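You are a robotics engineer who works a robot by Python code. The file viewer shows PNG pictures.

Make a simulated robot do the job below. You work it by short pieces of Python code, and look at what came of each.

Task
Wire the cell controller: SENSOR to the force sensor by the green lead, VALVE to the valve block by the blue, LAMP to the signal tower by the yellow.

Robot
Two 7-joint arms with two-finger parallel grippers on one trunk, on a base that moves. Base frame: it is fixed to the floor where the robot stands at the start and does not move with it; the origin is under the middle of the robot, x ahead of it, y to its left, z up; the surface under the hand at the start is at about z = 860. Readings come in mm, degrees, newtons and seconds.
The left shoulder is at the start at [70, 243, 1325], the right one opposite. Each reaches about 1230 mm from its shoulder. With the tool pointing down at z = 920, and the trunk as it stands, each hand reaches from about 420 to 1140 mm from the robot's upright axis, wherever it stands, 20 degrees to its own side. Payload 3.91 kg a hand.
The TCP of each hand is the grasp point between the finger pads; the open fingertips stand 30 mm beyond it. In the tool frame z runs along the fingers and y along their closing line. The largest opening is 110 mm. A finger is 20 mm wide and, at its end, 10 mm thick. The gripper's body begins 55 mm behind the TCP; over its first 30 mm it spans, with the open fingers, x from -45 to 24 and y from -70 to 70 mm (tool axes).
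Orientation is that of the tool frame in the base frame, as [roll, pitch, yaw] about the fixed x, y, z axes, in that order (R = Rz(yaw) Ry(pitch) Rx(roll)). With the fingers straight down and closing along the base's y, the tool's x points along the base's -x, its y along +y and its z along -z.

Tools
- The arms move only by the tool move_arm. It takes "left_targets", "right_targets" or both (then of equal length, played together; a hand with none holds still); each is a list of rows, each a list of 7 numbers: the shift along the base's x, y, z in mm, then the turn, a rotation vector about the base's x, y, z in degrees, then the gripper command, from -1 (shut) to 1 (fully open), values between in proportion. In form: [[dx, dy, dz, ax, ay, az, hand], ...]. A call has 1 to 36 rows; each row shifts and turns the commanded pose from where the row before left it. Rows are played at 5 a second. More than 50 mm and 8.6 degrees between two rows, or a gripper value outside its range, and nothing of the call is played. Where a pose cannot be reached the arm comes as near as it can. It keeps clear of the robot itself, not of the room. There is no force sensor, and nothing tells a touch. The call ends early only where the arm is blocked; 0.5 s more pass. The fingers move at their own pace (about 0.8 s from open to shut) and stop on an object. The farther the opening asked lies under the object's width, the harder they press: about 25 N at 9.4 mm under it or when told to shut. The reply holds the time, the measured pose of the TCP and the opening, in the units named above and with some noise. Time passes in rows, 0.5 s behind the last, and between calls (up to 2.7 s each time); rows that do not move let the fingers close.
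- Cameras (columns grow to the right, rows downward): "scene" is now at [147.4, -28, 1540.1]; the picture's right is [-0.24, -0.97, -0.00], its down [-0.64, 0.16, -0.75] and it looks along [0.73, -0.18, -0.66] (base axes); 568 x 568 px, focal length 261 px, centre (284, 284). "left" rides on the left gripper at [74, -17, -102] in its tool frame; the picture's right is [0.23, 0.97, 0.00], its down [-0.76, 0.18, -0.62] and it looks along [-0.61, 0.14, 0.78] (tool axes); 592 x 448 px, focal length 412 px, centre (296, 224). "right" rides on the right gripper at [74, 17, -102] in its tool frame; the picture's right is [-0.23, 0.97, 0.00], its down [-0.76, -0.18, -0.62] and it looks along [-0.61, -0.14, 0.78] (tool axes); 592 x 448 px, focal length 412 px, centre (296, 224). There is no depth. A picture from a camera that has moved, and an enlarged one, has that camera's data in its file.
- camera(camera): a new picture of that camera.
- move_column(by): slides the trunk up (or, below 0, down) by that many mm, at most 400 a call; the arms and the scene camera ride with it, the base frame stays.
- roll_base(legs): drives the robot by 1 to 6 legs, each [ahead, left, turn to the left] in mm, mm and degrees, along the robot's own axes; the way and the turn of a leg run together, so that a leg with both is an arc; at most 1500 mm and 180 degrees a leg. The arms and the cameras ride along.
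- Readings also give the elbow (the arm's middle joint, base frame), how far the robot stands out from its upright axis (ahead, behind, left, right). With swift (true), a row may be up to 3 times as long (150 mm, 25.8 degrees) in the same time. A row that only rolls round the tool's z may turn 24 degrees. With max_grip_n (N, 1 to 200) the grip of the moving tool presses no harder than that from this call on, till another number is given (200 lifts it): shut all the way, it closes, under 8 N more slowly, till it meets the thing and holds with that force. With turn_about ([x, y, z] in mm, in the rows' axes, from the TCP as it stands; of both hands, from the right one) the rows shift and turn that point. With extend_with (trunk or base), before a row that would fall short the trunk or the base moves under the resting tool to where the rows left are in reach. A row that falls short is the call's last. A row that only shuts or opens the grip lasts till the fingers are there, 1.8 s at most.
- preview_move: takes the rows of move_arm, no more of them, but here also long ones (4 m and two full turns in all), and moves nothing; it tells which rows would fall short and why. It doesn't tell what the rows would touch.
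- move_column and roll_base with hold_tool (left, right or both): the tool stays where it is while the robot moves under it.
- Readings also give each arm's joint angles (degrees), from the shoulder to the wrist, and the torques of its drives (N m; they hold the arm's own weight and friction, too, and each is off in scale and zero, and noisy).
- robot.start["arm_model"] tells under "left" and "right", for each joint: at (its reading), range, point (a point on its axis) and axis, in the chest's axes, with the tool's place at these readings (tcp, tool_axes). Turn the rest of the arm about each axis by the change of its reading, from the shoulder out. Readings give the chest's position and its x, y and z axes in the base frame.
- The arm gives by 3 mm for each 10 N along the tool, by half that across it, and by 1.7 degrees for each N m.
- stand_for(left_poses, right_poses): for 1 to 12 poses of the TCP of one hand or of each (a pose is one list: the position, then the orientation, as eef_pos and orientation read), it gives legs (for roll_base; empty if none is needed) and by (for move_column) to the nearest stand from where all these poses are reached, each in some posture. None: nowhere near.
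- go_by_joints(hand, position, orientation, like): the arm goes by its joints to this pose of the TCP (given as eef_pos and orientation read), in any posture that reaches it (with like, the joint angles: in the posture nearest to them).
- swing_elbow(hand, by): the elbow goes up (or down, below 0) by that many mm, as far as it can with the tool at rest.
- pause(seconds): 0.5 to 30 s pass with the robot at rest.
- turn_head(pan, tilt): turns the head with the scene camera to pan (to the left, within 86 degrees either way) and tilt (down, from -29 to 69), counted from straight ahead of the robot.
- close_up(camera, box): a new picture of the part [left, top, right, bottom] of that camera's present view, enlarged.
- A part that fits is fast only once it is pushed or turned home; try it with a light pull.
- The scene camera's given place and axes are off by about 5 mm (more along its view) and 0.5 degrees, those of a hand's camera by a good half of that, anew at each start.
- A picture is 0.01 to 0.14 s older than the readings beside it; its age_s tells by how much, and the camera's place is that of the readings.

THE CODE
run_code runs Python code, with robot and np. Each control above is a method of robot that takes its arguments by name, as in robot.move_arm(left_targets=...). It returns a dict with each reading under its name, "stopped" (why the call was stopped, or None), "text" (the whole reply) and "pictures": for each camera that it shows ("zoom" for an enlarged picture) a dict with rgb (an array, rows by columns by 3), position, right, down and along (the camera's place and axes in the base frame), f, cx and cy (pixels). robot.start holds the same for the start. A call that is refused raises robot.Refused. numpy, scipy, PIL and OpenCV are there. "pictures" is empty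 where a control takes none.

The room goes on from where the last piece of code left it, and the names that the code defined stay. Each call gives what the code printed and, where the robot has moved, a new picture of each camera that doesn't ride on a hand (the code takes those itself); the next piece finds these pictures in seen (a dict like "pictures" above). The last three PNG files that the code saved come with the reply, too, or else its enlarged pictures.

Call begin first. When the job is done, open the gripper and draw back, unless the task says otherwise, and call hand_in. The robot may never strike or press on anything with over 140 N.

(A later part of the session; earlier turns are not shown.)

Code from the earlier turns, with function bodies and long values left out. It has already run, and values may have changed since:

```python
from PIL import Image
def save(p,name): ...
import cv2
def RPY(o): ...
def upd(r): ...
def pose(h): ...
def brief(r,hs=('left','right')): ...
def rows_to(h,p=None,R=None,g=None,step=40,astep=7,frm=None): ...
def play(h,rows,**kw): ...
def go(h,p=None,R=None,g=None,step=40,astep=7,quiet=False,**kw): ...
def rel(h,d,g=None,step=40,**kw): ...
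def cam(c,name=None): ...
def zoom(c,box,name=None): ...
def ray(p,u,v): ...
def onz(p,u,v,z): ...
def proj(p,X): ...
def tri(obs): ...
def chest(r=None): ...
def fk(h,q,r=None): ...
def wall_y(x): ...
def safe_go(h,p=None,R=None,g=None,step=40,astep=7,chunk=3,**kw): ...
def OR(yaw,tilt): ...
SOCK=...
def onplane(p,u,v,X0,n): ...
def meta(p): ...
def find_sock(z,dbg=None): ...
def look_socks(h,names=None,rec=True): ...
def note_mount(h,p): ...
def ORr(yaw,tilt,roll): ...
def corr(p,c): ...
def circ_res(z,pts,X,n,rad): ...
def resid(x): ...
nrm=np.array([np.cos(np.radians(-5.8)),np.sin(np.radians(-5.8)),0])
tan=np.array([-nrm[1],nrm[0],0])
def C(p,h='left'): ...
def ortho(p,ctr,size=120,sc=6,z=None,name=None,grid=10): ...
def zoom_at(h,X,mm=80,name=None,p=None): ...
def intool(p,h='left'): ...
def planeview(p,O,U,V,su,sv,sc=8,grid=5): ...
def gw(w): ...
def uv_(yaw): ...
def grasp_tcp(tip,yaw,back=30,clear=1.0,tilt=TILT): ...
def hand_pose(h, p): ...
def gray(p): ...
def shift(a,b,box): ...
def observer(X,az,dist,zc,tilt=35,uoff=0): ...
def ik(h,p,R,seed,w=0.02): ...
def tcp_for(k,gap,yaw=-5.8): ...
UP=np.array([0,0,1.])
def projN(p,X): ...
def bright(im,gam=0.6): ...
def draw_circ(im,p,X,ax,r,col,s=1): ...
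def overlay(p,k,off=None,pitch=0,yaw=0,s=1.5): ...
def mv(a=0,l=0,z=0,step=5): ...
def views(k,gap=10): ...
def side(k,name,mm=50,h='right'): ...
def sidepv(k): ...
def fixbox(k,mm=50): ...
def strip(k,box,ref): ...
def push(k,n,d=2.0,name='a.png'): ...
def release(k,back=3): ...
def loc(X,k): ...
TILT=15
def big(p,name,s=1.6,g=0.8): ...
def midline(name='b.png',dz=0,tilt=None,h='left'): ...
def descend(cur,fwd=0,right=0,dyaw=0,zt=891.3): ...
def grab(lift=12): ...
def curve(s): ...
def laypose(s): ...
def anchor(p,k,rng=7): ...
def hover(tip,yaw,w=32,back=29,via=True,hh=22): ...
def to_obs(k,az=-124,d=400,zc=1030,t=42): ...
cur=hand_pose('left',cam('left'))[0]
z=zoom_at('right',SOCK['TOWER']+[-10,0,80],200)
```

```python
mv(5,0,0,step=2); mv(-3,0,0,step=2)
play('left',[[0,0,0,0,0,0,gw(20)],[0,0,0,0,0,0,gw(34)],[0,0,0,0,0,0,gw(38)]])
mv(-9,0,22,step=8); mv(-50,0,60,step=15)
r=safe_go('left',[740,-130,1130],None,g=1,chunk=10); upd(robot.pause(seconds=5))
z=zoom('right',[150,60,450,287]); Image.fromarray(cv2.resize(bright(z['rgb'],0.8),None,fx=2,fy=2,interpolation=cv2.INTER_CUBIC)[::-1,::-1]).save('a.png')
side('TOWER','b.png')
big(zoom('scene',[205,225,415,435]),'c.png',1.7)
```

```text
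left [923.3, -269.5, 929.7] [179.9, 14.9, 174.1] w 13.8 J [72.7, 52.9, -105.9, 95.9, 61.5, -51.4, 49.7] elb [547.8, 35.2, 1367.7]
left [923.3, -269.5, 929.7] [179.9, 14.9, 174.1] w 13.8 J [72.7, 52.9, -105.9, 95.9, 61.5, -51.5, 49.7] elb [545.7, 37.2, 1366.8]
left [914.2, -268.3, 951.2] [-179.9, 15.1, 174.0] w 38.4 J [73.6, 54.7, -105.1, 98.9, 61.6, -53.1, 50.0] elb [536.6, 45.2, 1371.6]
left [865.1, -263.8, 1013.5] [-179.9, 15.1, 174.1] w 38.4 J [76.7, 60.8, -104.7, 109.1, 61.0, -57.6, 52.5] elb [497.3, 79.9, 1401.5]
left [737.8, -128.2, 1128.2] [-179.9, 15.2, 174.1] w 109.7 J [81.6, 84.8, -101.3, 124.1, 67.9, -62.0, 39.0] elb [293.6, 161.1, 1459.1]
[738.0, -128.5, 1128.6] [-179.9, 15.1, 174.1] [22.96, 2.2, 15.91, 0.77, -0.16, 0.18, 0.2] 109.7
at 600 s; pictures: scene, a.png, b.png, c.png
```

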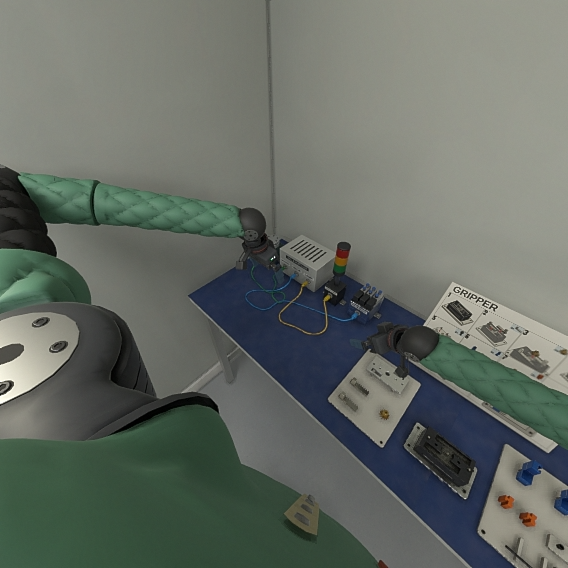

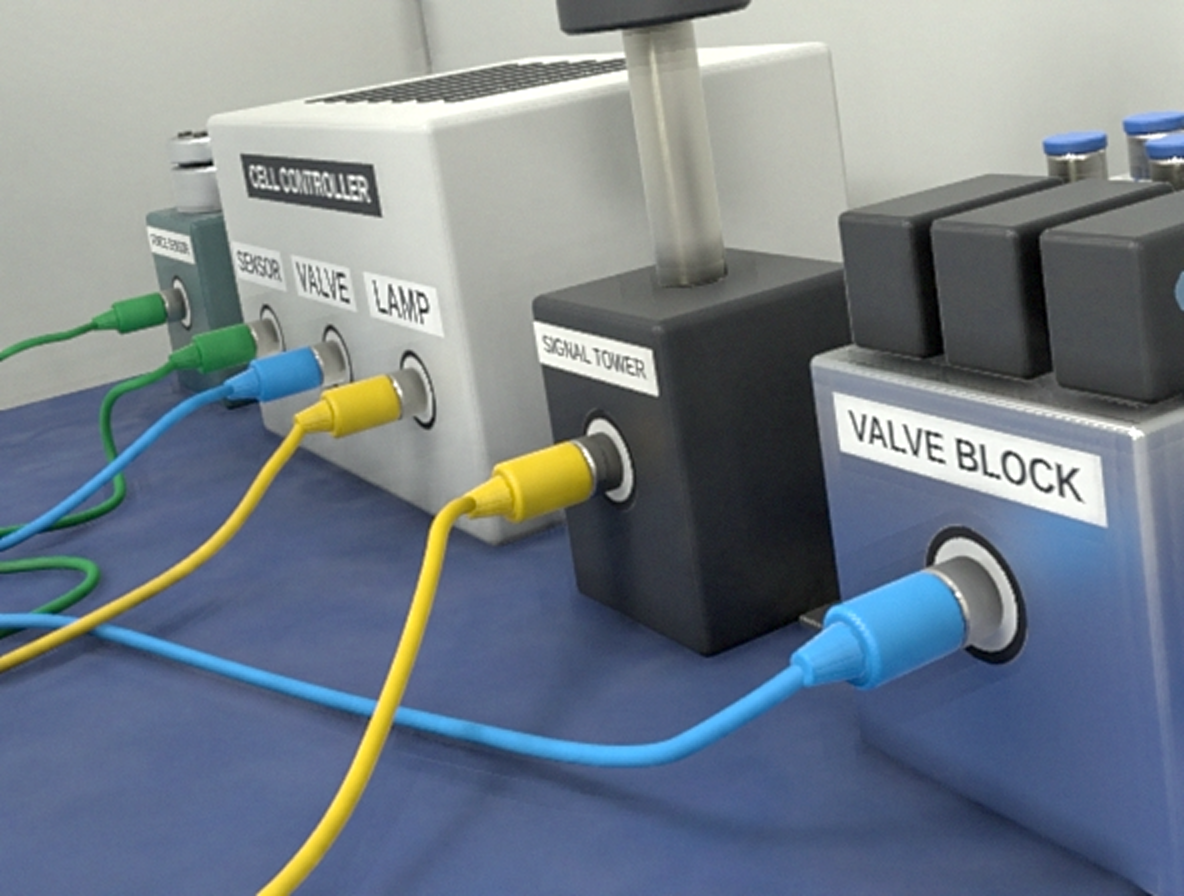

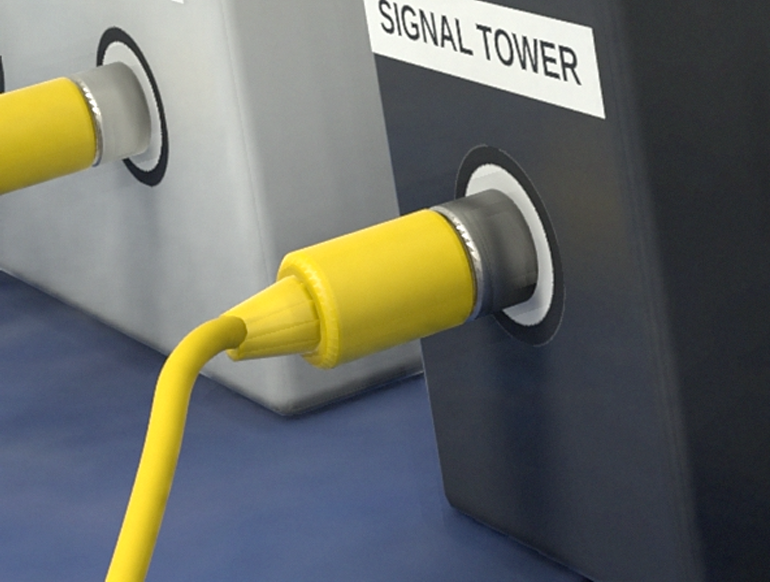

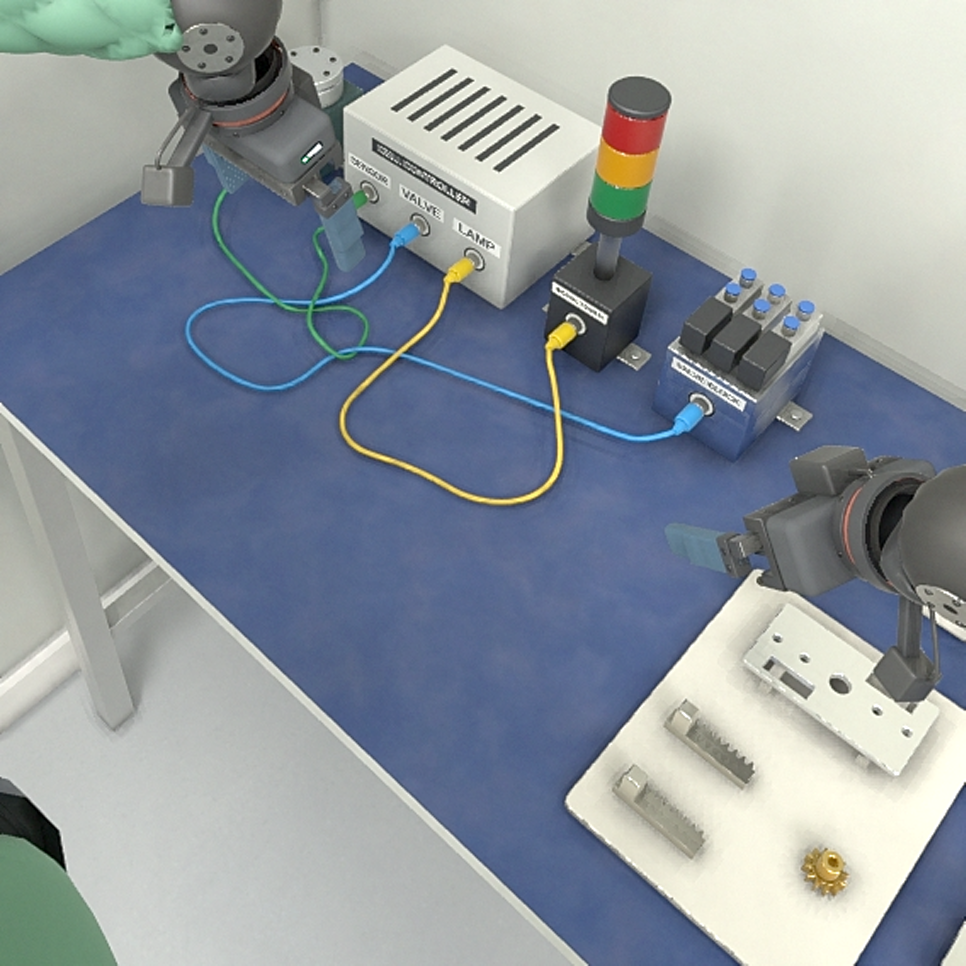

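```python
ims=[]
for k in ['FS','SENSOR','VALVE','LAMP','TOWER','VB']:
    z=anchor(zoom_at('right',SOCK[k]-15*nrm,50),k,9); q=dict(z,rgb=bright(z['rgb'],0.9))
    im=planeview(q,SOCK[k],nrm,-UP,(-45,12),(-15,15),sc=10); cv2.putText(im,k,(40,290),0,0.8,(255,0,0),2); ims.append(im)
Image.fromarray(np.vstack([np.hstack(ims[i:i+2]) for i in (0,2,4)])).save('a.png')
r=safe_go('right',[740,-640,1170],None,chunk=10)
r=safe_go('left',[680,-130,1200],None,chunk=10); upd(robot.pause(seconds=5))
big(zoom('scene',[200,205,440,445]),'c.png',1.7)
```

```text
anchor FS [-3.61 -1.57 -2.23] 33.2
anchor SENSOR [-3.43 -0.48 -0.26] 29.5
anchor VALVE [-3.21 -0.22 -0.83] 45.0
anchor LAMP [-3.22 -0.34 -2.1 ] 72.3
anchor TOWER [-3.36  0.42 -1.69] 98.9
anchor VB [-4.75  0.57 -1.23] 122.3
right [740.5, -642.4, 1169.0] [-179.9, 41.9, -117.3] w 110.3 J [71.5, 49.2, -91.1, 131.0, 52.7, -47.7, 27.3] elb [573.9, -1246.7, 1355.9]
left [682.3, -131.6, 1198.5] [-179.9, 15.1, 174.1] w 109.7 J [84.0, 92.1, -96.3, 132.3, 72.4, -68.4, 37.5] elb [231.0, 167.1, 1472.3]
at 609 s; pictures: scene, a.png, c.png
```

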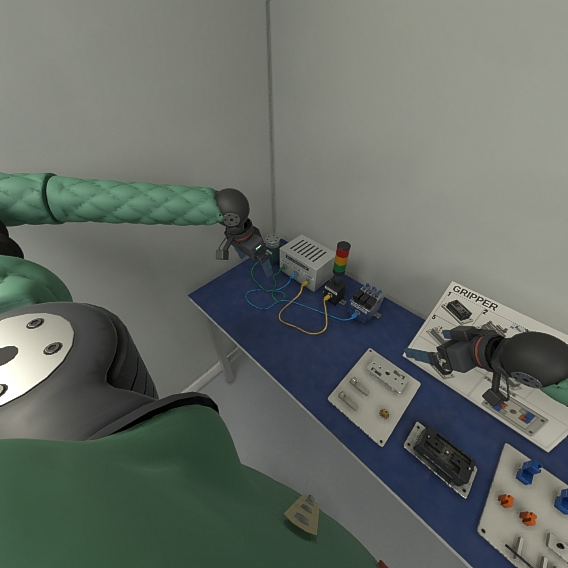

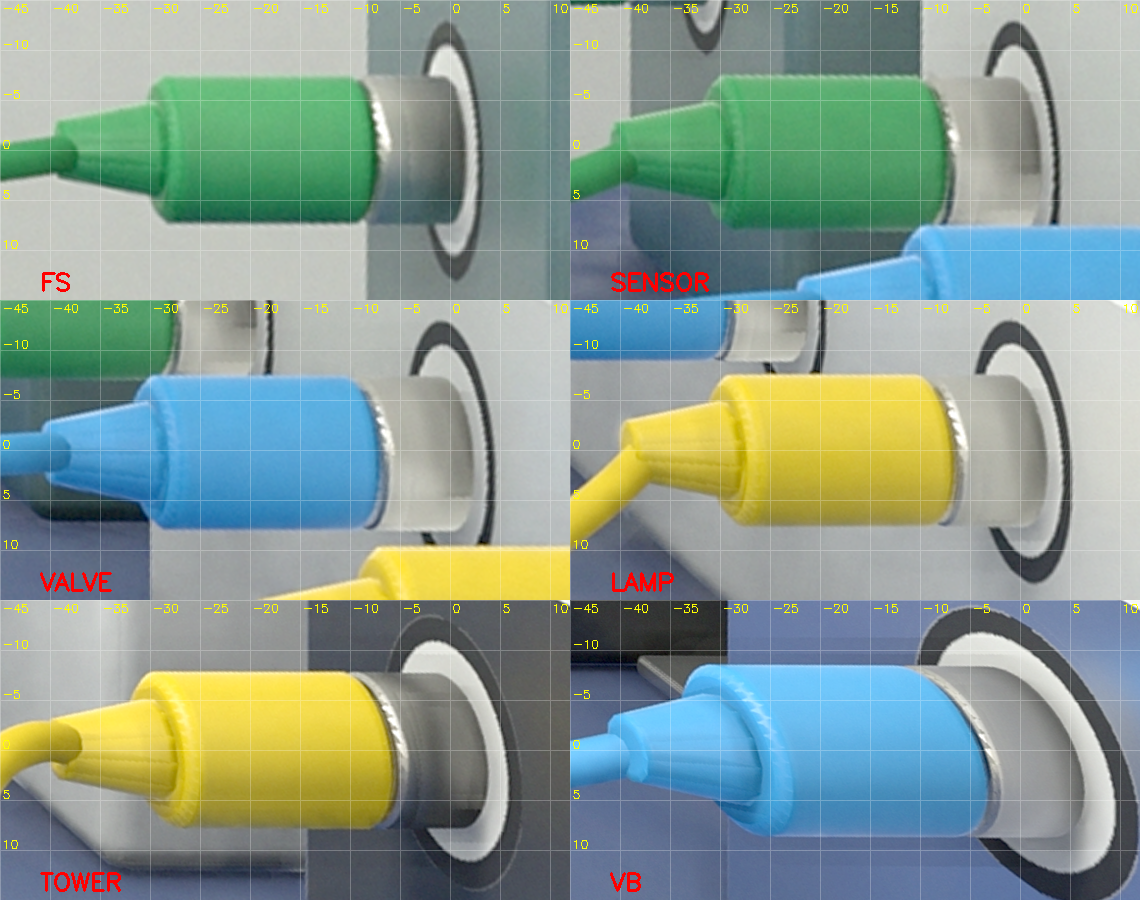

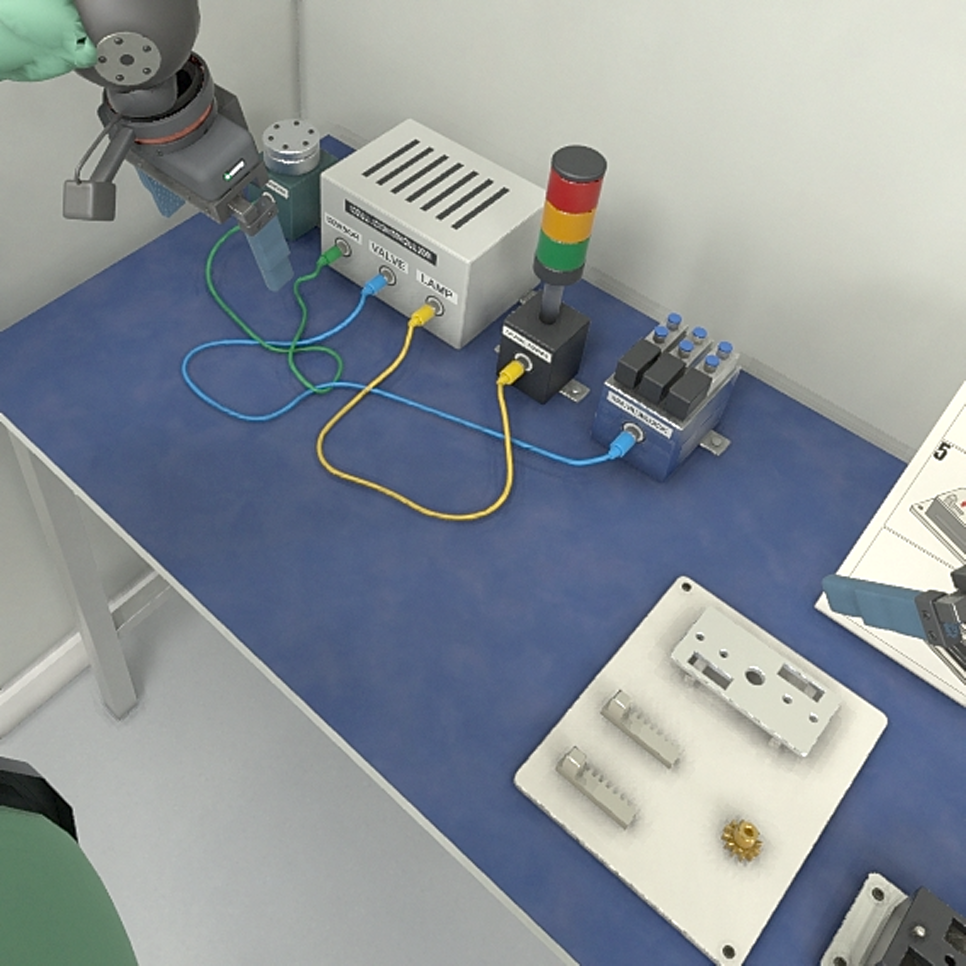

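Request:
hand_in()

```text
Handed in.
```

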